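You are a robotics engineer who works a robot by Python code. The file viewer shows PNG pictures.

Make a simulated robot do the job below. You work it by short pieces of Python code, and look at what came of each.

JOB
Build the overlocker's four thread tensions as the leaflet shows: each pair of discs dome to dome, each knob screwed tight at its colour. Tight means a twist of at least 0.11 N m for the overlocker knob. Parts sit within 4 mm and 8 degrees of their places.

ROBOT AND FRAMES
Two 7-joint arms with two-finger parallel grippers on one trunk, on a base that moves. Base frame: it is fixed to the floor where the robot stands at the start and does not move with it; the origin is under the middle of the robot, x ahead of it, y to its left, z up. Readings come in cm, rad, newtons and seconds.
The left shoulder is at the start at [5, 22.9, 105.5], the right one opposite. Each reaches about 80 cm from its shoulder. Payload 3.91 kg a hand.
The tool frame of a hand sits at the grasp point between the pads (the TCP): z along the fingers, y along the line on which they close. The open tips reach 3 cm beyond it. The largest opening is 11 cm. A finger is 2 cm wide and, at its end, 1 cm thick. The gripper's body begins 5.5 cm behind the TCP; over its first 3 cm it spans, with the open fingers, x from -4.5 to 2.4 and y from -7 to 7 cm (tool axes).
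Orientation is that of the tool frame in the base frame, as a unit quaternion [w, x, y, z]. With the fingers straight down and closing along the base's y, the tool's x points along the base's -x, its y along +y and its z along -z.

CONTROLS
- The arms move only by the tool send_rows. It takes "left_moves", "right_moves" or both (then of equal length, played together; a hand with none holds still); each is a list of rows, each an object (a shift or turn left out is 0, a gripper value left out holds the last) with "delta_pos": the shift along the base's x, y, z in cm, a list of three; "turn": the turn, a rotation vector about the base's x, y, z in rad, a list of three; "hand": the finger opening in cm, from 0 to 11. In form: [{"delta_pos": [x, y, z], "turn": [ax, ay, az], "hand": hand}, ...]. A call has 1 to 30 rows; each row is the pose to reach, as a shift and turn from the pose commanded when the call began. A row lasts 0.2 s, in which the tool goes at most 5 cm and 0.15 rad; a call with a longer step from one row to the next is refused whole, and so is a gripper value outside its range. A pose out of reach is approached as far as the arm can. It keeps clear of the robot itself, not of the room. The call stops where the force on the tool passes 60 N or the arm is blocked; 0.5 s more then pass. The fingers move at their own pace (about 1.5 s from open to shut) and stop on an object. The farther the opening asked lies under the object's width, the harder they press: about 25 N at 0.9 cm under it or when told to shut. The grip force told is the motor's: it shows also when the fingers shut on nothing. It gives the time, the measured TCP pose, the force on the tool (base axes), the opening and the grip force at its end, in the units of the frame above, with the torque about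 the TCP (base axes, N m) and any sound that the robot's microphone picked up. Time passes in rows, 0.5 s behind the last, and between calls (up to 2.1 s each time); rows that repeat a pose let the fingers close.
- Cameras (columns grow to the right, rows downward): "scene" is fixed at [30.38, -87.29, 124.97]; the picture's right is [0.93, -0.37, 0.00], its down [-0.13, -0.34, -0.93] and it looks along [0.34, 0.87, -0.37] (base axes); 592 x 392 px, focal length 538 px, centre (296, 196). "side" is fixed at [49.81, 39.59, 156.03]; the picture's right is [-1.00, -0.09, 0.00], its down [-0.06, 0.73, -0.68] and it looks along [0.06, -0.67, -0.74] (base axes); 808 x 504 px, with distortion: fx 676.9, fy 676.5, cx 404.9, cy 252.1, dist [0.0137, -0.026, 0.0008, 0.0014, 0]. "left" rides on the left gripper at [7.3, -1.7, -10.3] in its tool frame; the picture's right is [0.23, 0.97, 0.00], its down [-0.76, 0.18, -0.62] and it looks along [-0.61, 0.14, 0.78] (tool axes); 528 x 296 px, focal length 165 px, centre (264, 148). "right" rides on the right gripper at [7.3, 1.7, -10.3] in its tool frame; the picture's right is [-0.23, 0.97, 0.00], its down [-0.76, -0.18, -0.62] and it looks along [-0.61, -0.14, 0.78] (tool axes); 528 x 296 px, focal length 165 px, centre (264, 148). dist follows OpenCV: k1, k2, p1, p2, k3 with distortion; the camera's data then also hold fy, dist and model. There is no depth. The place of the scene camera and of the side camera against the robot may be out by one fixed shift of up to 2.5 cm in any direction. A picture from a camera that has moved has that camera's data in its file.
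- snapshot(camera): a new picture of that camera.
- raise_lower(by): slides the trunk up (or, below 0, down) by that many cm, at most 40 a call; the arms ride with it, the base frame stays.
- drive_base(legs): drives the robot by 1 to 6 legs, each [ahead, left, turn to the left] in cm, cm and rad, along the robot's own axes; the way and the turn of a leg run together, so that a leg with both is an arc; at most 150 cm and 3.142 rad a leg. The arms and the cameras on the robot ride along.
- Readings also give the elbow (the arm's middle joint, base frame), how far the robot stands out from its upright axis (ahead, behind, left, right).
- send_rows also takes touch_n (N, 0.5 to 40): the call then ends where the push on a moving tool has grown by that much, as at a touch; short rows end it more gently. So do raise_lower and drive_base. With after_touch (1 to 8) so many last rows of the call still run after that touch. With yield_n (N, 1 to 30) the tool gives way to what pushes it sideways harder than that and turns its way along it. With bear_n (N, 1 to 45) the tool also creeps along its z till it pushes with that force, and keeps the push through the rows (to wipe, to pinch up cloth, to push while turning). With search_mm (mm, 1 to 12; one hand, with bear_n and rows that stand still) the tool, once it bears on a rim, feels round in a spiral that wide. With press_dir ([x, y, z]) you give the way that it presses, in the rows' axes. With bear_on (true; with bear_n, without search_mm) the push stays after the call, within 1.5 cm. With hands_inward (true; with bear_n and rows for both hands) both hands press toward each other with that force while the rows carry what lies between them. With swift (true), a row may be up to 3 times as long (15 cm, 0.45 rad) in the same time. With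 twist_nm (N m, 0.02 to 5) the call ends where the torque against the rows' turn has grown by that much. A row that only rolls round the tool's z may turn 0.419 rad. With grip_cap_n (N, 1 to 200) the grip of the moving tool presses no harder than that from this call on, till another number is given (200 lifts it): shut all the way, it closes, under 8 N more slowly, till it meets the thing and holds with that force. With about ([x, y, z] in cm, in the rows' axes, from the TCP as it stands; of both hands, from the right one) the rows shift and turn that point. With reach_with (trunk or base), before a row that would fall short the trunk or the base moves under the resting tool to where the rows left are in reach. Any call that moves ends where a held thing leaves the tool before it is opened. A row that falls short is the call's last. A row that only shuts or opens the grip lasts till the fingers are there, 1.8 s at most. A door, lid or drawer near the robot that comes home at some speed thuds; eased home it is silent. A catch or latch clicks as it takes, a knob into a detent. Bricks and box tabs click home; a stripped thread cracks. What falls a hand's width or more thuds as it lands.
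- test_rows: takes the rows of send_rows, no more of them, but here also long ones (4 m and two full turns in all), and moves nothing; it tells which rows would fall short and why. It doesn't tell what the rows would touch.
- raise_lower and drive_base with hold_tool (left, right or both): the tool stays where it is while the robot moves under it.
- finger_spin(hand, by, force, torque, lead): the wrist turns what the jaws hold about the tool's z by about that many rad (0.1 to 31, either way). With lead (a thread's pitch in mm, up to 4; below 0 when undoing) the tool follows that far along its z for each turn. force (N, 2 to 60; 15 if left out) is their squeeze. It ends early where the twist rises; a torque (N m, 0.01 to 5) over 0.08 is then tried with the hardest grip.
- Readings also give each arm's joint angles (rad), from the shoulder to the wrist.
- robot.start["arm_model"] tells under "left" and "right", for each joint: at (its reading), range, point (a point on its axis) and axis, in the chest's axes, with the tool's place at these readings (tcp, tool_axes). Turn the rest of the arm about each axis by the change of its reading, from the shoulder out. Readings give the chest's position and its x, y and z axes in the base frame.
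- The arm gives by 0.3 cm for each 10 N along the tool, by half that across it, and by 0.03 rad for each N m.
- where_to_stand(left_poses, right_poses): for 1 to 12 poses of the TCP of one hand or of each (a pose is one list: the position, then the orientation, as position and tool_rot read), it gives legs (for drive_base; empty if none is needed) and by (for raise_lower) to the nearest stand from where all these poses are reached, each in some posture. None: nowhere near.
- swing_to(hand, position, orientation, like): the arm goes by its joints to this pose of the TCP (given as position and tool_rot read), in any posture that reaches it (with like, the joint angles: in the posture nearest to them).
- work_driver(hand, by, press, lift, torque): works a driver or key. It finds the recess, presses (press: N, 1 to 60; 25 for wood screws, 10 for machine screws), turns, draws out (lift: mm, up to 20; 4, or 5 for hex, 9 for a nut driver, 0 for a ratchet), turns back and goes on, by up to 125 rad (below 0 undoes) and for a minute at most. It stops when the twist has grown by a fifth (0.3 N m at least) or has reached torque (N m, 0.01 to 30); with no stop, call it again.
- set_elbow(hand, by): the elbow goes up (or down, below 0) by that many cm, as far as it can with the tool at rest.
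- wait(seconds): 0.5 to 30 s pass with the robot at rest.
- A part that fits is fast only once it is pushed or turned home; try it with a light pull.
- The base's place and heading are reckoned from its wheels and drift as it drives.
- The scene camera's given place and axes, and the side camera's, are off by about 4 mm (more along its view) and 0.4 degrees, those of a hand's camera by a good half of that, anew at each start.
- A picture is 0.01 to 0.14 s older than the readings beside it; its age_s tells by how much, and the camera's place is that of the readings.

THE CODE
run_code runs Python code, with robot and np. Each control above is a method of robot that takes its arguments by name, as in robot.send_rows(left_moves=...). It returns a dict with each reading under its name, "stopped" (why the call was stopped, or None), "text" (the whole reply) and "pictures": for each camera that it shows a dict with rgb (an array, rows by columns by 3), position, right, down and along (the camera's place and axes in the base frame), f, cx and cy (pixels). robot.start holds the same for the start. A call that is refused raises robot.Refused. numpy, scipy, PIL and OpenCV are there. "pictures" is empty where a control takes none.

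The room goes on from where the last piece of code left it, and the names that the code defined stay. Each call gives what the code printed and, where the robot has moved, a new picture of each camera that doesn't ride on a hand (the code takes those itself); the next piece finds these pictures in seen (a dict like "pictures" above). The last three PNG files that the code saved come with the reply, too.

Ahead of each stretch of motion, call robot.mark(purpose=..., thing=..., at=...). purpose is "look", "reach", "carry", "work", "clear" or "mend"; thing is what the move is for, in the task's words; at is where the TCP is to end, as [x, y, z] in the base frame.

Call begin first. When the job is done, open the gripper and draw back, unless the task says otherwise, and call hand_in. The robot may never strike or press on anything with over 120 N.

Request:
begin()

```text
The code runs in /workdir/runs/start0.
t: 0.0
left_position: [50.89, 19.03, 100.07]
left_tool_rot: [0.0, -0.002, 1.0, 0.0]
left_contact_force: [0.6, -0.2, -0.5]
left_wrist_torque: [-0.05, 0.0, 0.01]
left_gripper_width: 11.03
left_finger_force: 0.0
left_joint angles: [1.641, 0.609, -1.237, 1.468, 1.592, -1.95, 0.873]
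left_elbow: [31.38, 39.02, 108.11]
right_position: [33.18, -11.76, 106.08]
right_tool_rot: [0.0, 0.0, 1.0, 0.0]
right_contact_force: [0.8, 0.5, -0.3]
right_wrist_torque: [0.01, 0.01, -0.02]
right_gripper_width: 11.0
right_finger_force: 0.1
right_joint angles: [1.768, 0.585, -1.094, 2.007, -1.14, 2.011, -1.58]
right_elbow: [31.13, -38.22, 111.56]
trunk travel left (down, up): [-27.5, 22.8]
robot x, y, heading: [-0.27, -0.23, 0.002]
stands out: [55.6, 29.5, 46.2, 45.4]
chest position: [0.0, -0.07, 105.44]
chest axes: [[1.0, 0.0, 0.0], [0.0, 1.0, 0.0], [0.0, 0.0, 1.0]]
at 0 s; pictures: scene, side
```

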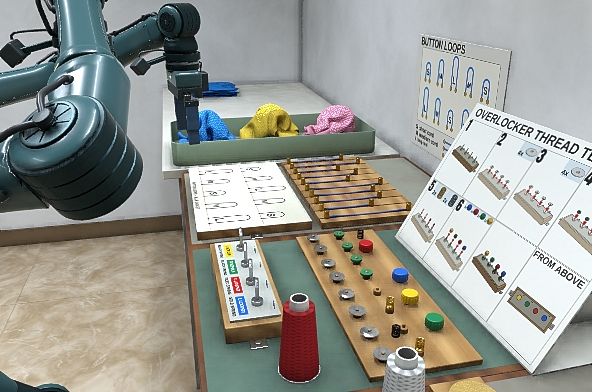

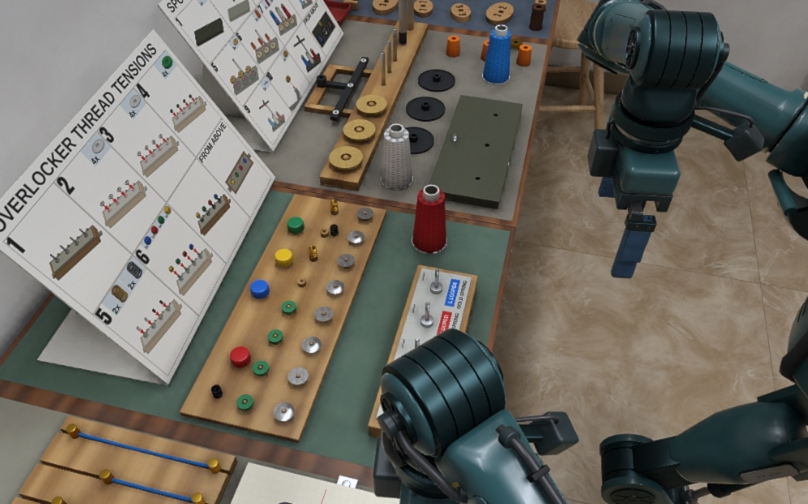

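```python
import numpy as np, cv2
from PIL import Image
print(robot.start.keys())
print(robot.start['arm_model'])
P={}
for c in ['scene','side','left','right']:
    r=robot.snapshot(camera=c)
    p=r['pictures'][c]; P[c]=p
    print(c,{k:v for k,v in p.items() if k!='rgb'})
def save(p,name,box=None,s=2):
    im=Image.fromarray(p['rgb'] if isinstance(p,dict) else p)
    if box: im=im.crop(box)
    im=im.resize((int(im.width*s),int(im.height*s)),Image.LANCZOS); im.save(name)
save(P['left'],'l.png',s=2.5);save(P['right'],'r.png',s=2.5)
save(P['side'],'s.png',(0,20,290,400),4)
```

```text
dict_keys(['stopped', 'text', 't', 'left_position', 'left_tool_rot', 'left_contact_force', 'left_wrist_torque', 'left_gripper_width', 'left_finger_force', 'left_joint angles', 'left_elbow', 'right_position', 'right_tool_rot', 'right_contact_force', 'right_wrist_torque', 'right_gripper_width', 'right_finger_force', 'right_joint angles', 'right_elbow', 'trunk travel left (down, up)', 'robot x, y, heading', 'stands out', 'chest position', 'chest axes', 'pictures', 'arm_model'])
{'left': {'at': [1.64148, 0.60964, -1.23674, 1.4673, 1.59174, -1.94901, 0.87249], 'range': [[-1.15192, 2.96706], [-0.40143, 2.56563], [-2.56563, 2.56563], [0.03491, 2.51327], [-2.86234, 2.86234], [-2.00713, 2.00713], [-3.00197, 3.00197]], 'point': [[5.0, 16.46, 0.0], [5.0, 22.9, 0.0], [12.61, 28.23, 0.54], [31.38, 39.1, 2.52], [38.65, 33.57, 6.11], [50.85, 19.06, 13.64], [50.85, 19.07, 8.14]], 'axis': [[0.0, -1.0, 0.0], [-0.0706, 0.0, 0.9975], [-0.8178, -0.5726, -0.0579], [0.254, -0.2688, -0.9291], [-0.5982, 0.7112, -0.3692], [-0.7652, -0.6438, -0.0004], [-0.0003, -0.0003, 1.0]], 'slides': [False, False, False, False, False, False, False], 'tcp': [50.85, 19.07, -5.36], 'tool_axes': [[-1.0, -0.0011, -0.0003], [-0.0011,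 1.0, 0.0003], [0.0003, 0.0003, -1.0]]}, 'right': {'at': [1.76749, 0.58434, -1.09467, 2.00713, -1.13953, 2.00992, -1.5804], 'range': [[-1.15192, 2.96706], [-0.40143, 2.56563], [-2.56563, 2.56563], [0.03491, 2.51327], [-2.86234, 2.86234], [-2.00713, 2.00713], [-3.00197, 3.00197]], 'point': [[5.0, -16.46, 0.0], [5.0, -22.9, 0.0], [12.61, -28.03, 1.52], [31.14, -38.52, 6.14], [33.04, -30.21, 10.98], [33.22, -11.74, 19.66], [33.22, -11.74, 14.16]], 'axis': [[0.0, -1.0, 0.0], [0.1954, 0.0, -0.9807], [0.818, -0.5517, 0.163], [-0.4216, -0.3822, 0.8223], [0.009, 0.905, 0.4253], [-1.0, 0.0099, 0.0002], [-0.0002, 0.0002, -1.0]], 'slides': [False, False, False, False, False, False, False], 'tcp': [33.22, -11.74, 0.66], 'tool_axes': [[-1.0, 0.0003, 0.0002], [0.0003, 1.0, 0.0002], [-0.0002, 0.0002, -1.0]]}}
scene {'position': array([ 30.38, -87.29, 124.97]), 'right': array([ 0.9299, -0.3679,  0.    ]), 'down': array([-0.1345, -0.3398, -0.9308]), 'along': array([ 0.3425,  0.8655, -0.3655]), 'f': 538.5, 'cx': 296.0, 'cy': 196.0, 'age_s': 0.085}
side {'position': array([ 49.81,  39.59, 156.03]), 'right': array([-0.9962, -0.0866,  0.    ]), 'down': array([-0.0638,  0.7348, -0.6753]), 'along': array([ 0.0585, -0.6727, -0.7376]), 'f': 676.9, 'cx': 404.9, 'cy': 252.1, 'fy': 676.5, 'dist': array([ 0.0137, -0.026 ,  0.0008,  0.0014,  0.    ]), 'model': 'radial', 'age_s': 0.105}
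left {'position': array([ 43.53,  17.37, 110.22]), 'right': array([-0.2291,  0.9734,  0.0011]), 'down': array([0.7614, 0.1785, 0.6231]), 'along': array([ 0.6064,  0.1436, -0.7821]), 'f': 165.3, 'cx': 264.0, 'cy': 148.0, 'age_s': 0.045}
right {'position': array([ 25.97, -10.1 , 116.4 ]), 'right': array([ 2.275e-01,  9.738e-01, -3.000e-04]), 'down': array([ 0.7618, -0.1778,  0.6229]), 'along': array([ 0.6065, -0.142 , -0.7823]), 'f': 165.3, 'cx': 264.0, 'cy': 148.0, 'age_s': 0.03}
at 0 s; pictures: l.png, r.png, s.png
```

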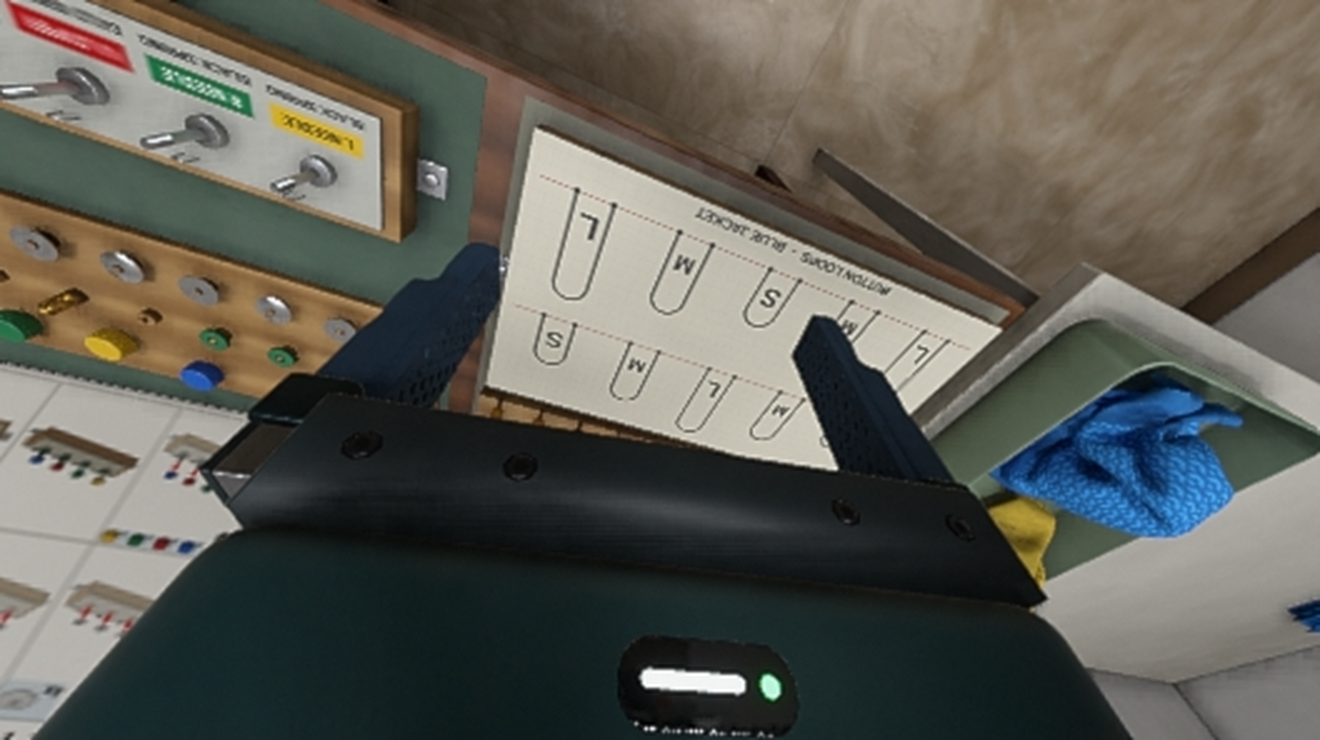

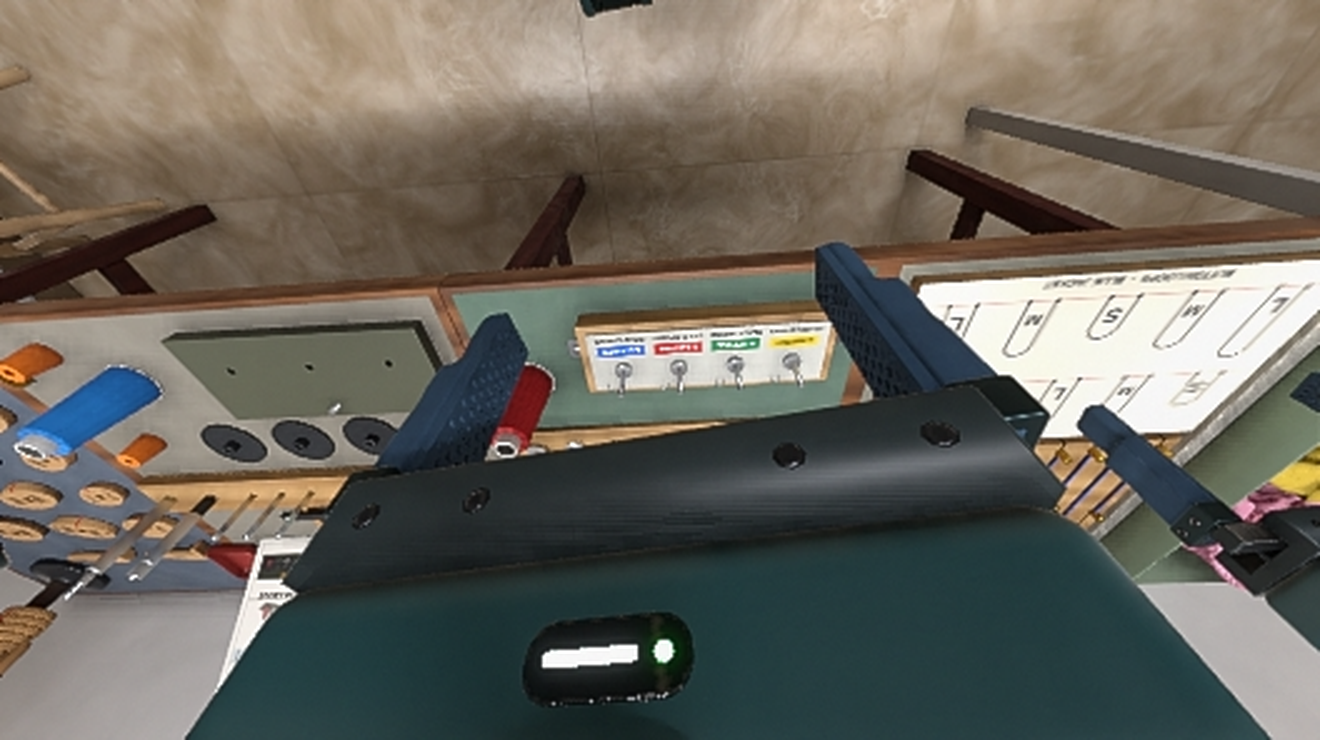

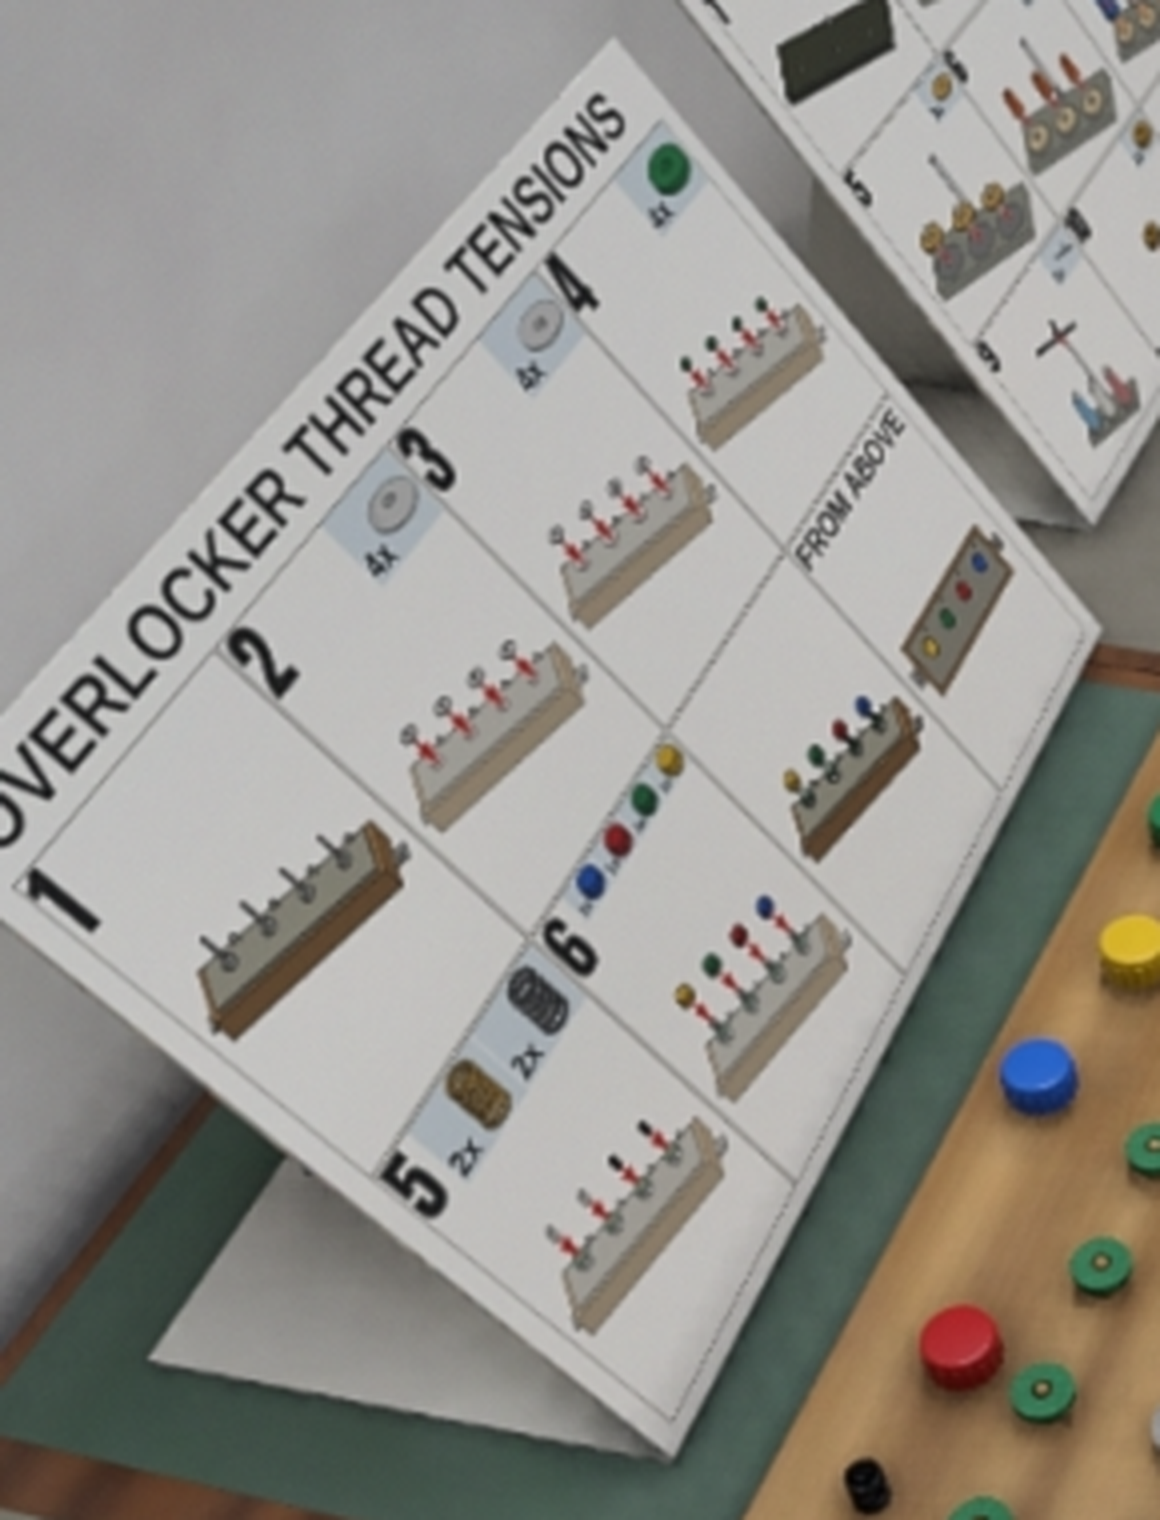

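```python
def avg(c,n=8):
    ps=[robot.snapshot(camera=c)['pictures'][c] for _ in range(n)]
    p=dict(ps[-1]); p['rgb']=np.clip(np.mean([q['rgb'].astype(float) for q in ps],0),0,255).astype(np.uint8); 
    p['sd']=np.std([q['rgb'].astype(float) for q in ps],0).mean()
    return p
for c in P: P[c]=avg(c); print(P[c]['sd'])
save(P['side'],'s.png',(170,180,490,450),5)
save(P['scene'],'sc.png',(200,215,490,392),5.5)
save(P['scene'],'sc2.png',(390,95,592,380),5)
```

```text
0.8028286972346975
0.6907971274259008
4.305780487345838
4.222710132474819
at 0 s; pictures: s.png, sc.png, sc2.png
```

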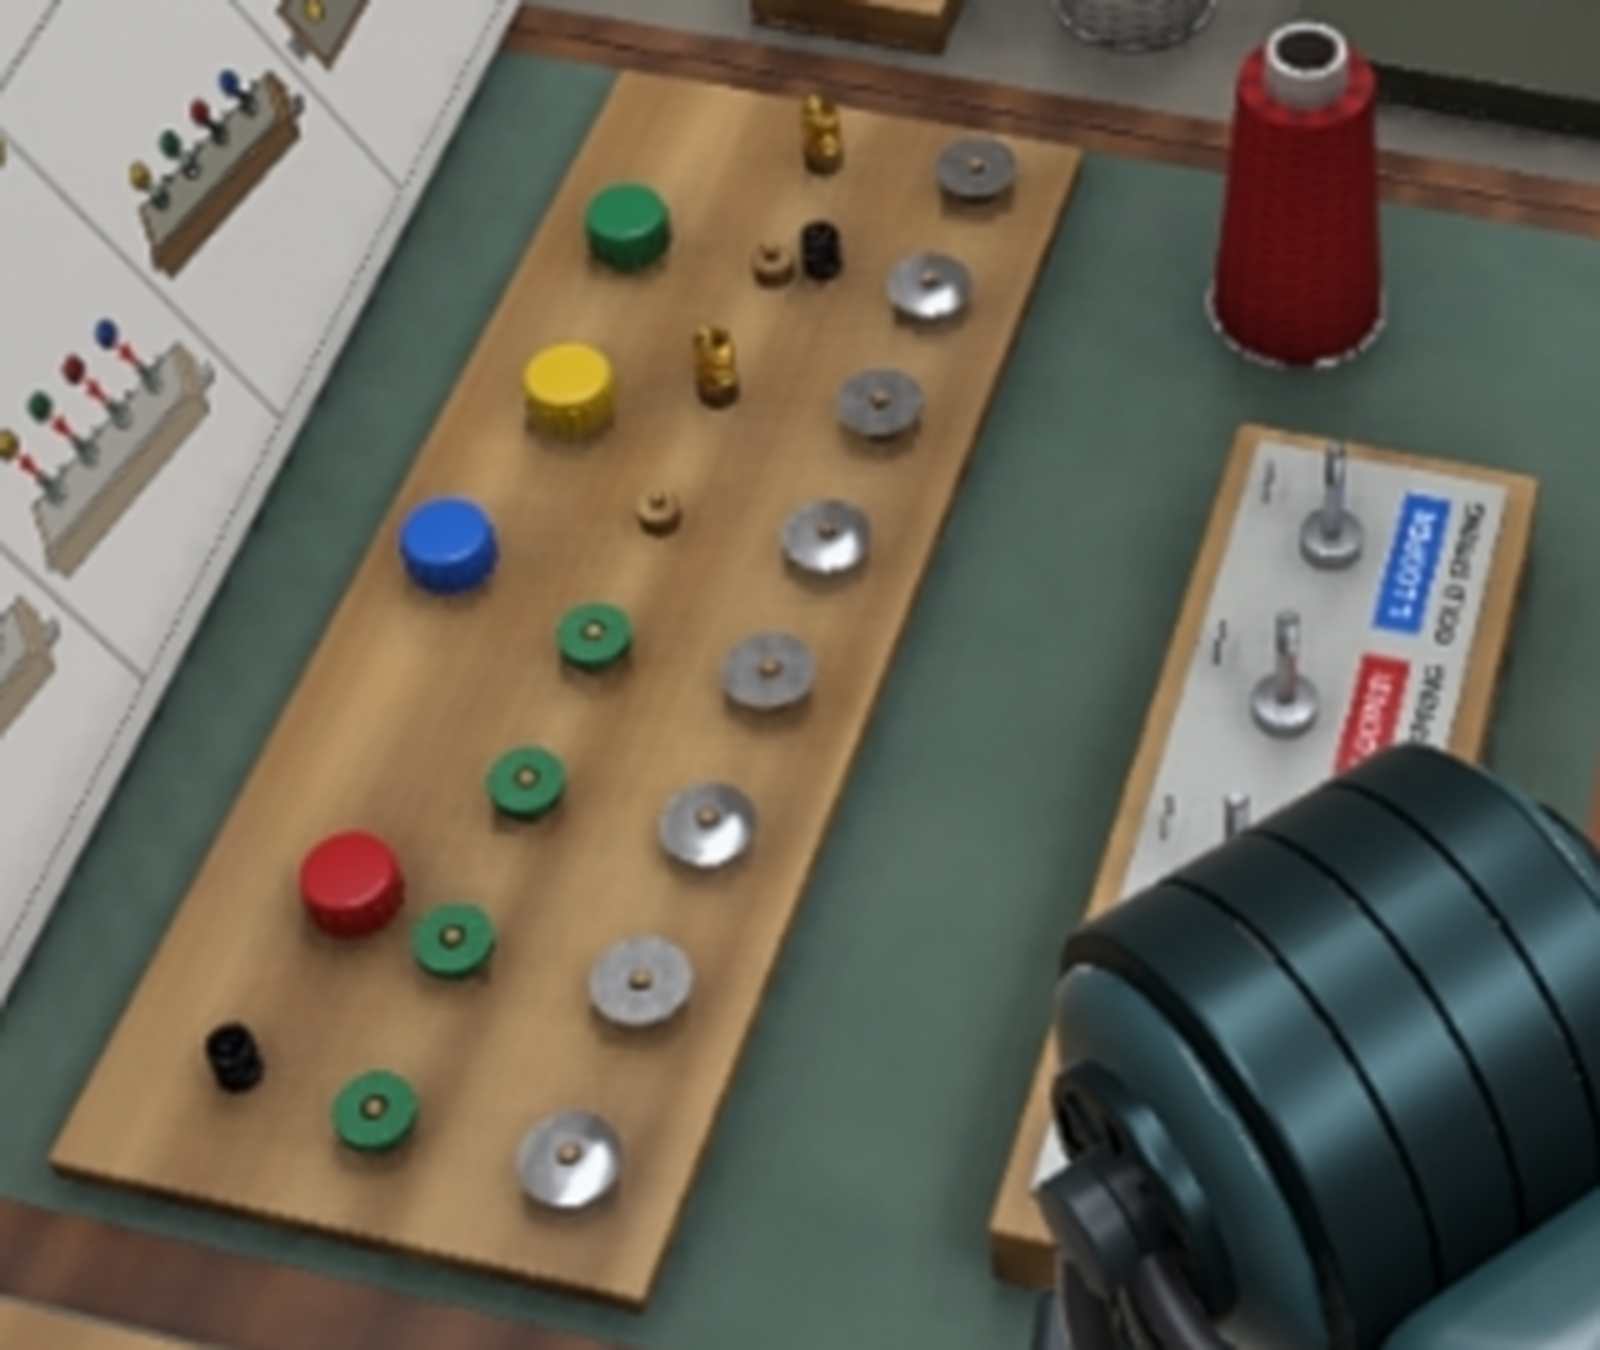

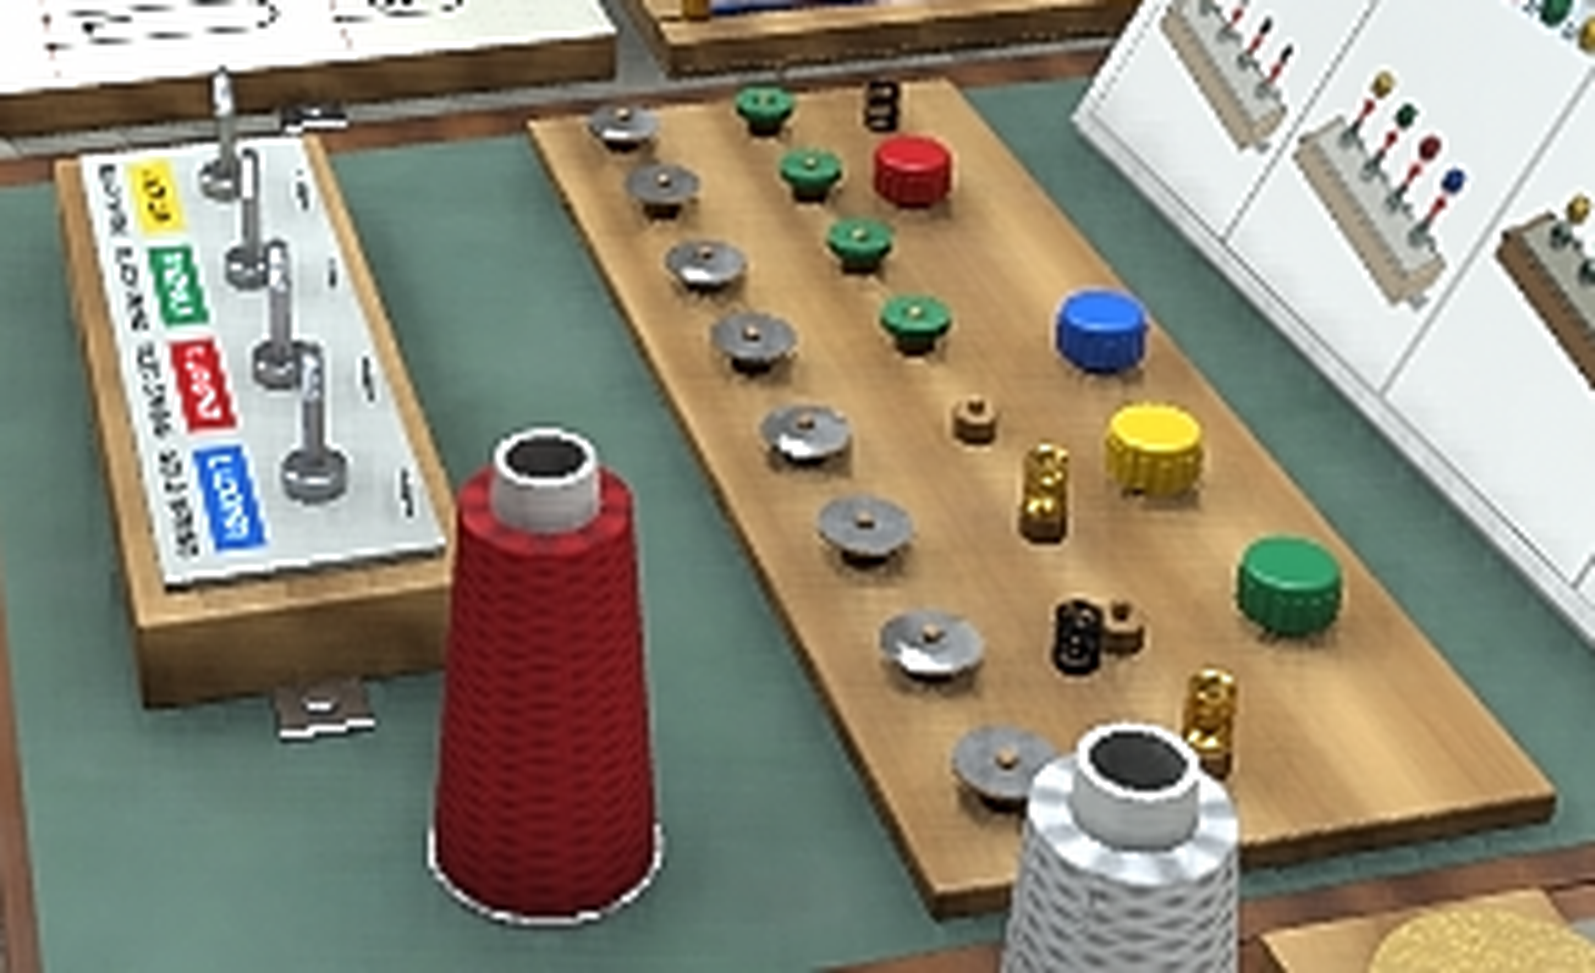

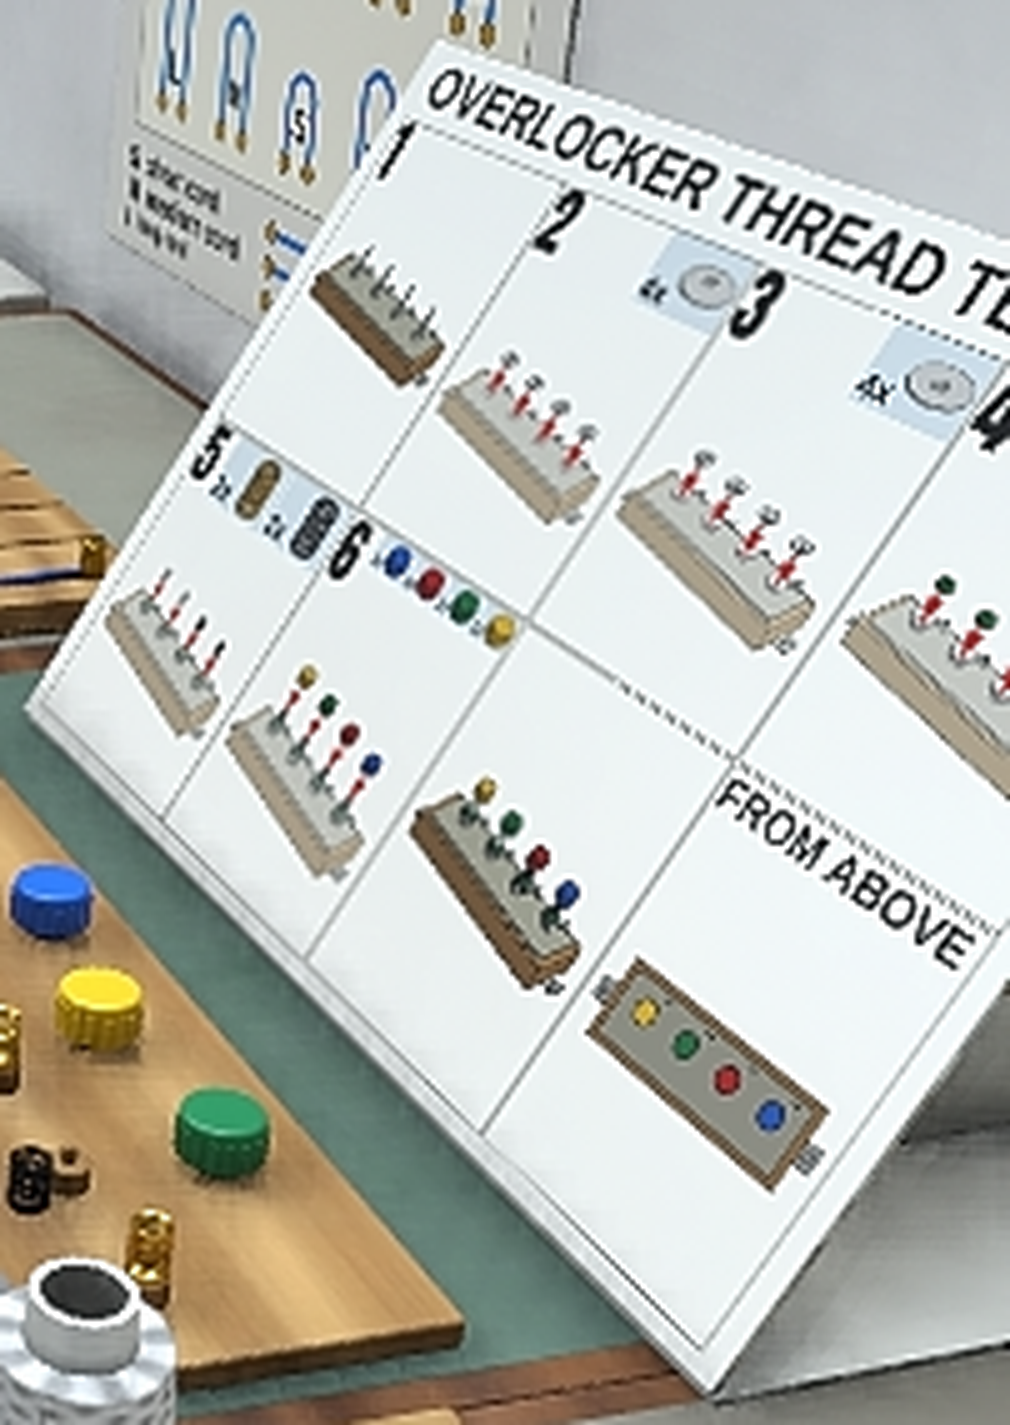

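```python
def ray(p,u,v):
    if 'dist' in p:
        K=np.array([[p['f'],0,p['cx']],[0,p['fy'],p['cy']],[0,0,1]])
        x,y=cv2.undistortPoints(np.array([[[u,v]]],float),K,np.array(p['dist'],float))[0,0]
    else: x,y=(u-p['cx'])/p['f'],(v-p['cy'])/p['f']
    d=x*np.array(p['right'])+y*np.array(p['down'])+np.array(p['along']); return np.array(p['position'],float),d/np.linalg.norm(d)
def proj(p,X):
    X=np.atleast_2d(X)-p['position']; x=X@p['right']/(X@p['along']); y=X@p['down']/(X@p['along'])
    if 'dist' in p:
        k1,k2,p1,p2,k3=p['dist']; r2=x*x+y*y; k=1+k1*r2+k2*r2**2+k3*r2**3
        x,y=x*k+2*p1*x*y+p2*(r2+2*x*x), y*k+p1*(r2+2*y*y)+2*p2*x*y
    return np.c_[p['cx']+p['f']*x,p['cy']+p.get('fy',p['f'])*y]
def tri(rs):
    A=np.zeros((3,3));b=np.zeros(3)
    for o,d in rs:
        M=np.eye(3)-np.outer(d,d);A+=M;b+=M@o
    X=np.linalg.solve(A,b); return X,[round(float(np.linalg.norm(np.cross(X-o,d))),2) for o,d in rs]
def onz(p,u,v,z):
    o,d=ray(p,u,v); return o+d*(z-o[2])/d[2]
S=lambda u,v:(170+u/5,180+v/5); C=lambda u,v:(200+u/5.5,215+v/5.5)
pts={'d1':((568,1153),(623,113)),'d2':((640,980),(662,181)),'d3':((707,817),(705,251)),'d4':((769,668),(753,333)),'d5':((827,529),(805,423)),'d6':((879,399),(864,521)),'d7':((929,277),(932,634)),'d8':((976,164),(1007,760)),
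'f1':((374,1106),(764,99)),'f2':((452,935),(810,166)),'f3':((526,776),(859,234)),'f4':((593,631),(915,312)),
'kr':((351,871),(912,156)),'kb':((448,533),(1101,312)),'ky':((569,376),(1154,427)),'kg':((627,214),(1290,562)),
'p1':((658,500),(976,405)),'p2':((771,252),(1121,609)),'g1':((713,338),(1047,458)),'g2':((818,106),(1212,684)),'b1':((231,1040),(882,90)),'b2':((820,236),(1078,613)),
'sB':((1337,449),(311,348)),'sR':((1288,618),(277,245)),'sG':((1238,797),(248,153)),'sBb':((1331,535),(314,467)),'sRb':((1284,700),(281,359)),
'c1':((51,1160),(946,82)),'c2':((642,1298),(527,123)),'c3':((1081,150),(934,893)),'cone':((1307,48),(546,458)),'pc':((1537,480),(137,623))}
T0={}
for k,(a,b) in pts.items():
    X,e=tri([ray(P['side'],*S(*a)),ray(P['scene'],*C(*b))]); T0[k]=X; print(k,X.round(2),e)
save(P['left'],'l.png',(0,0,200,180),7);save(P['right'],'r.png',(190,110,350,190),9)
```

```text
d1 [68.29 -1.41 80.09] [0.35, 0.35]
d2 [67.49 -6.56 80.02] [0.34, 0.34]
d3 [ 66.67 -11.71  80.11] [0.32, 0.32]
d4 [ 65.86 -16.88  80.06] [0.31, 0.31]
d5 [ 65.04 -22.04  80.05] [0.31, 0.31]
d6 [ 64.25 -27.16  80.09] [0.32, 0.32]
d7 [ 63.46 -32.35  80.09] [0.3, 0.3]
d8 [ 62.65 -37.46  80.1 ] [0.28, 0.28]
f1 [73.39 -2.23 80.14] [0.39, 0.39]
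f2 [72.62 -7.42 80.07] [0.4, 0.4]
f3 [ 71.77 -12.54  80.17] [0.37, 0.37]
f4 [ 71.   -17.65  80.15] [0.34, 0.34]
kr [75.65 -8.86 80.55] [0.35, 0.35]
kb [ 75.78 -20.44  80.62] [0.32, 0.32]
ky [ 73.58 -26.73  80.68] [0.29, 0.29]
kg [ 73.22 -33.69  80.66] [0.26, 0.26]
p1 [ 70.18 -22.79  79.93] [0.31, 0.31]
p2 [ 68.58 -33.07  80.  ] [0.29, 0.29]
g1 [ 69.34 -27.99  81.39] [0.31, 0.31]
g2 [ 67.77 -38.24  81.46] [0.32, 0.32]
b1 [77.38 -3.59 80.43] [0.42, 0.42]
b2 [ 67.04 -33.42  80.5 ] [0.29, 0.29]
sB [ 50.41 -21.8   85.43] [0.25, 0.25]
sR [ 51.35 -15.84  85.34] [0.29, 0.29]
sG [52.24 -9.99 85.36] [0.29, 0.29]
sBb [ 50.43 -21.75  81.76] [0.27, 0.27]
sRb [ 51.35 -15.87  81.68] [0.3, 0.3]
c1 [81.61 -0.74 78.77] [0.4, 0.4]
c2 [65.93  1.64 78.75] [0.39, 0.39]
c3 [ 59.53 -39.68  78.87] [0.28, 0.28]
cone [ 52.09 -34.19  88.95] [0.26, 0.26]
pc [ 44.57 -25.31  80.63] [0.26, 0.26]
at 0 s; pictures: l.png, r.png
```

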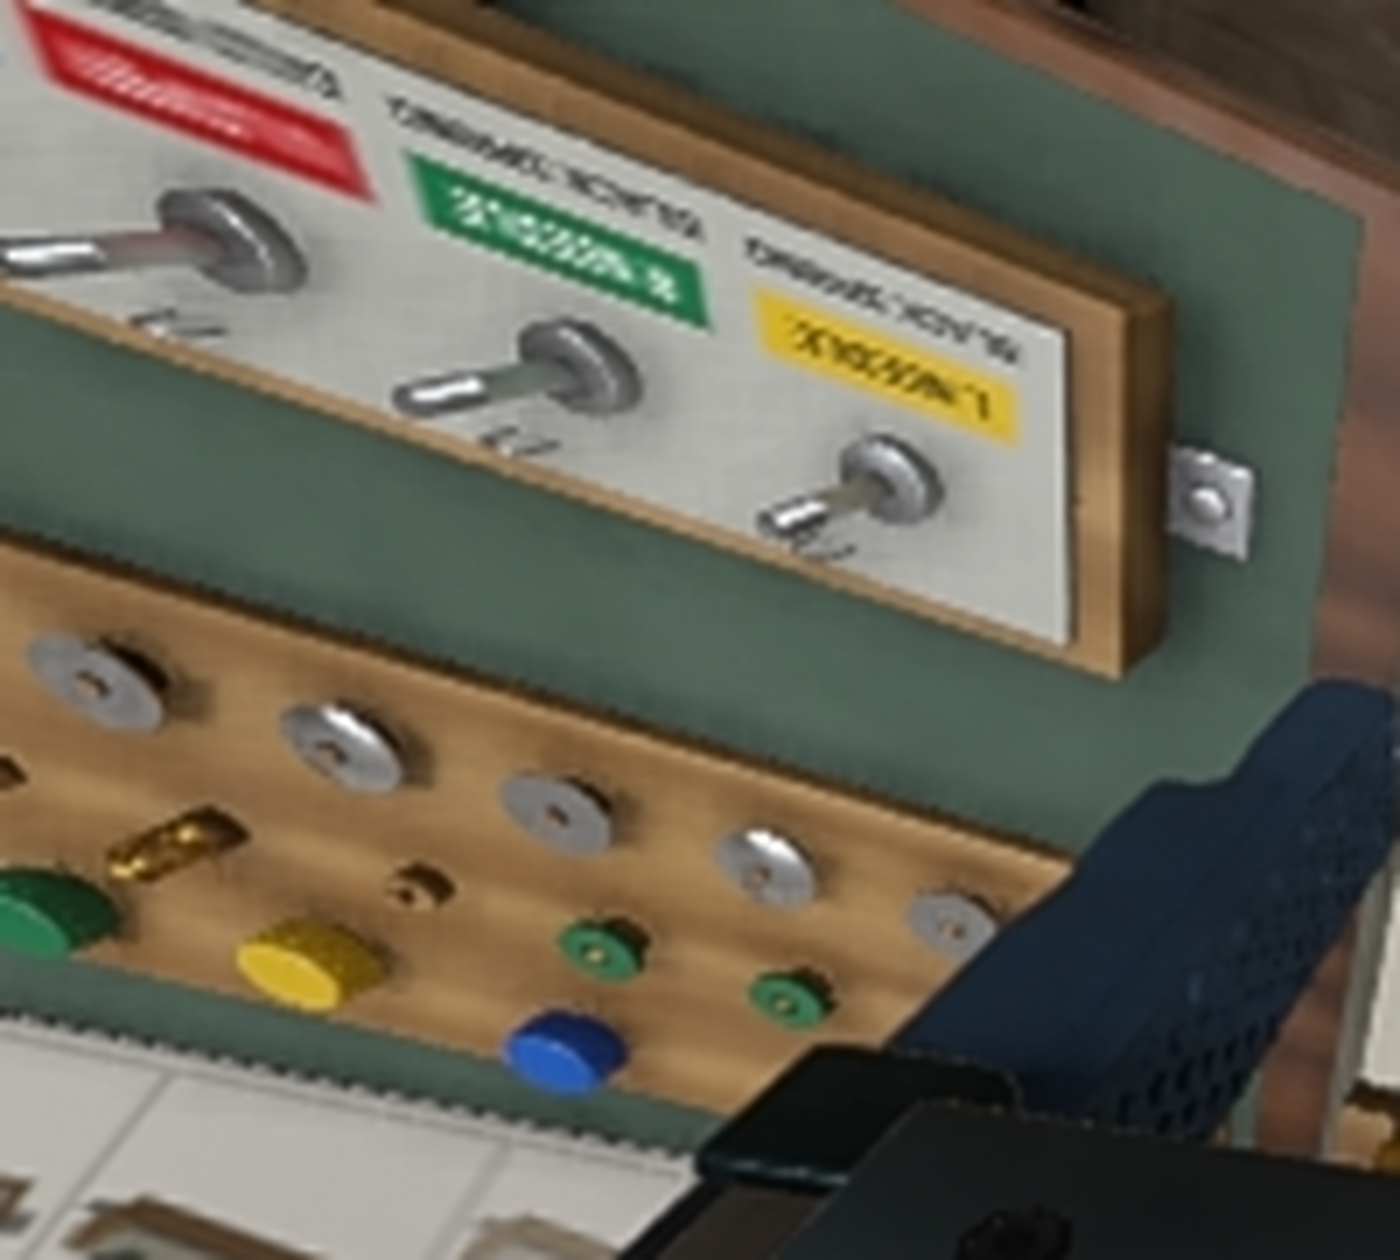

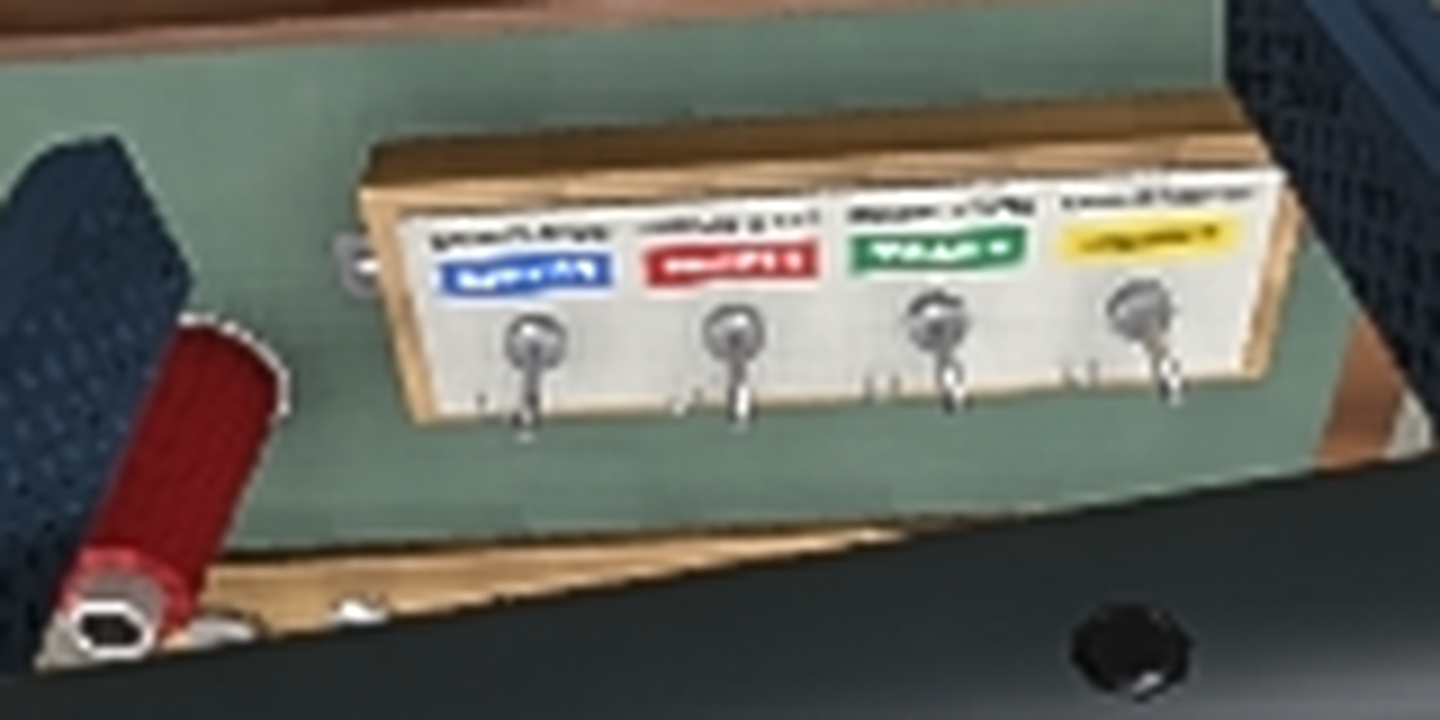

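```python
from scipy.optimize import least_squares
from scipy.spatial.transform import Rotation as Rot
obs=[]
for k,(a,b) in pts.items():
    obs.append(('side',k,S(*a),.4)); obs.append(('scene',k,C(*b),.4))
L=lambda u,v:(u/7,v/7); R_=lambda u,v:(190+u/9,110+v/9)
for k,uv in {'d6':(93,685),'d5':(333,755),'d4':(557,815),'d3':(762,875),'d2':(952,930),'f4':(597,953),'f3':(785,1002),'p1':(405,892),'ky':(290,968),'kb':(550,1060),'sRb':(225,238),'sGb':(570,366),'sYb':(885,476),'sG':(405,398),'sY':(768,520)}.items(): obs.append(('left',k,L(*uv),.6))
for k,uv in {'sBb':(536,345),'sRb':(734,336),'sGb':(938,323),'sYb':(1140,313),'sB':(524,432),'sR':(740,420),'sG':(956,405),'sY':(1174,397),'cone':(105,628),'pc':(362,187)}.items(): obs.append(('right',k,R_(*uv),.6))
obs+= [('scene','sY',C(221,72),.4),('scene','sYb',C(222,175),.5),('scene','sGb',C(250,262),.5)]
names=sorted({o[1] for o in obs}); X0=dict(T0); X0.update(sY=np.array([53.1,-4,85.4]),sYb=np.array([53.1,-4,81.7]),sGb=np.array([52.2,-10,81.7]))
cams=['scene','side','left','right']
def adj(p,dt,dr):
    q=dict(p); Rm=Rot.from_rotvec(dr).as_matrix(); q['position']=p['position']+dt
    for k in('right','down','along'): q[k]=Rm@p[k]
    return q
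def unpack(x):
    sh=x[:3]; cs={c:adj(P[c],x[3+6*i:6+6*i]+(sh if i<2 else 0),x[6+6*i:9+6*i]) for i,c in enumerate(cams)}
    return cs,dict(zip(names,x[27:].reshape(-1,3)))
def res(x):
    cs,Xs=unpack(x); r=[x[:3]/1.5]
    for i in range(4): r+= [x[3+6*i:6+6*i]/(.35 if i<2 else .18),x[6+6*i:9+6*i]/(.005 if i<2 else .003)]
    for c,k,uv,s in obs: r.append((proj(cs[c],Xs[k])[0]+.5*0-np.array(uv))/s)
    return np.concatenate(r)
x0=np.r_[np.zeros(27),np.concatenate([X0[k] for k in names])]
o=least_squares(res,x0); cs,Xs=unpack(o.x); print(o.cost,o.x[:27].round(3))
for k in names: print(k,Xs[k].round(2))
for c,k,uv,s in obs:
    if c in('left','right'): print(c,k,(proj(cs[c],Xs[k])[0]-uv).round(1))
```

```text
9.041159846570329 [ 1.534e+00  1.271e+00 -2.340e-01  7.700e-02  2.000e-03  5.200e-02
  3.000e-03 -1.000e-03 -5.000e-03  7.000e-03  6.800e-02 -6.400e-02
  1.000e-03  1.000e-03  0.000e+00  1.600e-02 -2.400e-02  2.000e-02
 -0.000e+00 -0.000e+00  0.000e+00 -3.800e-02  5.000e-03 -1.700e-02
 -1.000e-03  1.000e-03  1.000e-03]
b1 [79.15 -2.24 80.38]
b2 [ 68.75 -32.02  80.35]
c1 [83.37  0.6  78.72]
c2 [67.71  3.06 78.76]
c3 [ 61.22 -38.25  78.71]
cone [ 53.8  -32.72  88.81]
d1 [70.04 -0.   80.07]
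d2 [69.24 -5.16 79.99]
d3 [ 68.41 -10.29  80.04]
d4 [ 67.61 -15.45  79.97]
d5 [ 66.78 -20.61  79.96]
d6 [ 65.98 -25.74  79.98]
d7 [ 65.17 -30.93  79.95]
d8 [ 64.36 -36.05  79.94]
f1 [75.16 -0.85 80.1 ]
f2 [74.38 -6.03 80.02]
f3 [ 73.52 -11.15  80.09]
f4 [ 72.74 -16.26  80.05]
g1 [ 71.06 -26.61  81.26]
g2 [ 69.47 -36.86  81.29]
kb [ 77.51 -19.09  80.51]
kg [ 74.93 -32.33  80.51]
kr [77.39 -7.49 80.47]
ky [ 75.28 -25.38  80.54]
p1 [ 71.9  -21.39  79.8 ]
p2 [ 70.29 -31.68  79.85]
pc [ 46.31 -23.77  80.54]
sB [ 52.15 -20.29  85.35]
sBb [ 52.16 -20.24  81.68]
sG [53.99 -8.48 85.34]
sGb [53.97 -8.47 81.67]
sR [ 53.1  -14.33  85.29]
sRb [ 53.09 -14.38  81.63]
sY [54.91 -2.53 85.31]
sYb [54.85 -2.51 81.66]
left d6 [ 0.1 -0.3]
left d5 [ 0.  -0.7]
left d4 [-0.2 -0.1]
left d3 [-0.2 -0. ]
left d2 [ 0.3 -0.2]
left f4 [0. 0.]
left f3 [-0.2  0.1]
left p1 [-0.2  0.4]
left ky [0.1 0.6]
left kb [ 0.1 -0. ]
left sRb [0.  0.2]
left sGb [ 0.2 -0.3]
left sYb [-0.1 -0.1]
left sG [ 0. -0.]
left sY [-0.2  0.3]
right sBb [-0.1  0.3]
right sRb [-0.  0.]
right sGb [-0.2  0.1]
right sYb [ 0.3 -0.2]
right sB [ 0.  -0.2]
right sR [-0.  -0.3]
right sG [-0.2  0.1]
right sY [ 0.1 -0.4]
right cone [0.1 0.2]
right pc [-0.1  0.2]
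at 0 s; pictures: none, as the robot has not moved
```

```python
CS0=cs; W0=Xs
q0=[0,0,1,0]
poses=[list(Xs[k][:2])+[82]+q0 for k in ['b1','kr','kg','g2','d8','d1','kb']]+[list(Xs[k][:2])+[z]+q0 for k in ['sB','sY'] for z in (84.5,91)]
print(robot.where_to_stand(right_poses=[[float(a) for a in p] for p in poses])['text'])
# white cone, leaflet corners
print('white',tri([ray(cs['side'],396,128),ray(cs['scene'],*C(1138,760))]))
A=lambda u,v:(u/4,20+v/4); B=lambda u,v:(390+u/5,95+v/5)
BL=tri([ray(cs['side'],*A(675,1460)),ray(cs['scene'],*B(25,712))]);BR=tri([ray(cs['side'],*A(1102,630)),ray(cs['scene'],*B(712,1395))]);T2=tri([ray(cs['side'],*A(218,648)),ray(cs['scene'],*B(568,178))])
print(BL,BR,T2)
for z in (0,10,20,30,40): print(z,onz(cs['right'],246,5,z).round(1),onz(cs['scene'],55,384,z).round(1))
print('legs',onz(cs['right'],232,72,0),onz(cs['right'],365,62,0),onz(cs['right'],84,84,0),onz(cs['right'],388,45,0))
print('edge',onz(cs['right'],200,108,77.8),onz(cs['right'],340,99,77.8))
a=BL[0];ex=(BR[0]-a);w=np.linalg.norm(ex);ex/=w;ey=T2[0]-a;ey-=ex*(ey@ex);h=np.linalg.norm(ey);ey/=h;print(w,h,ey)
def rect(p,a,ex,ey,w,h,s):
    U,V=np.meshgrid(np.arange(0,w,1/s),np.arange(h,0,-1/s)); X=a+U[...,None]*ex+V[...,None]*ey
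    uv=proj(p,X.reshape(-1,3)).reshape(*U.shape,2).astype(np.float32)-.5
    return cv2.remap(p['rgb'],uv[...,0],uv[...,1],cv2.INTER_LANCZOS4)
Image.fromarray(rect(cs['side'],a,ex,ey,w,h+4,36)).save('a.png');Image.fromarray(rect(cs['scene'],a,ex,ey,w,h+4,36)).save('b.png')
save(P['side'],'c.png',(500,150,808,504),3)
```

```text
legs: [[15.0, 7.5, 0.0], [0.0, 0.0, 0.524]]
by: 0.0
white (array([ 60.33599096, -46.8473325 ,  88.80241239]), [0.04, 0.04])
(array([86.33100013, -3.38353867, 78.25441794]), [0.04, 0.04]) (array([ 81.19019619, -45.05796574,  78.28426275]), [0.03, 0.03]) (array([ 98.25722035, -15.89689558, 101.82712905]), [0.08, 0.08])
0 [ 19.1 -18.5   0. ] [11.  79.9  0. ]
10 [ 19.7 -17.8  10. ] [12.7 66.6 10. ]
20 [ 20.2 -17.   20. ] [14.4 53.3 20. ]
30 [ 20.8 -16.3  30. ] [16.1 40.  30. ]
40 [ 21.4 -15.6  40. ] [17.7 26.7 40. ]
legs [ 49.01223373 -37.2463193    0.        ] [62.51362419 47.2075214   0.        ] [  33.27480176 -139.20833547    0.        ] [55.84979485 59.33781677  0.        ]
edge [ 39.75178953 -29.79676632  77.8       ] [45.24682893  4.19160705 77.8       ]
41.99031587905458 27.092838020752886 [ 0.4897965  -0.0597966   0.86978374]
at 0 s; pictures: scene, side, a.png, b.png, c.png
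```

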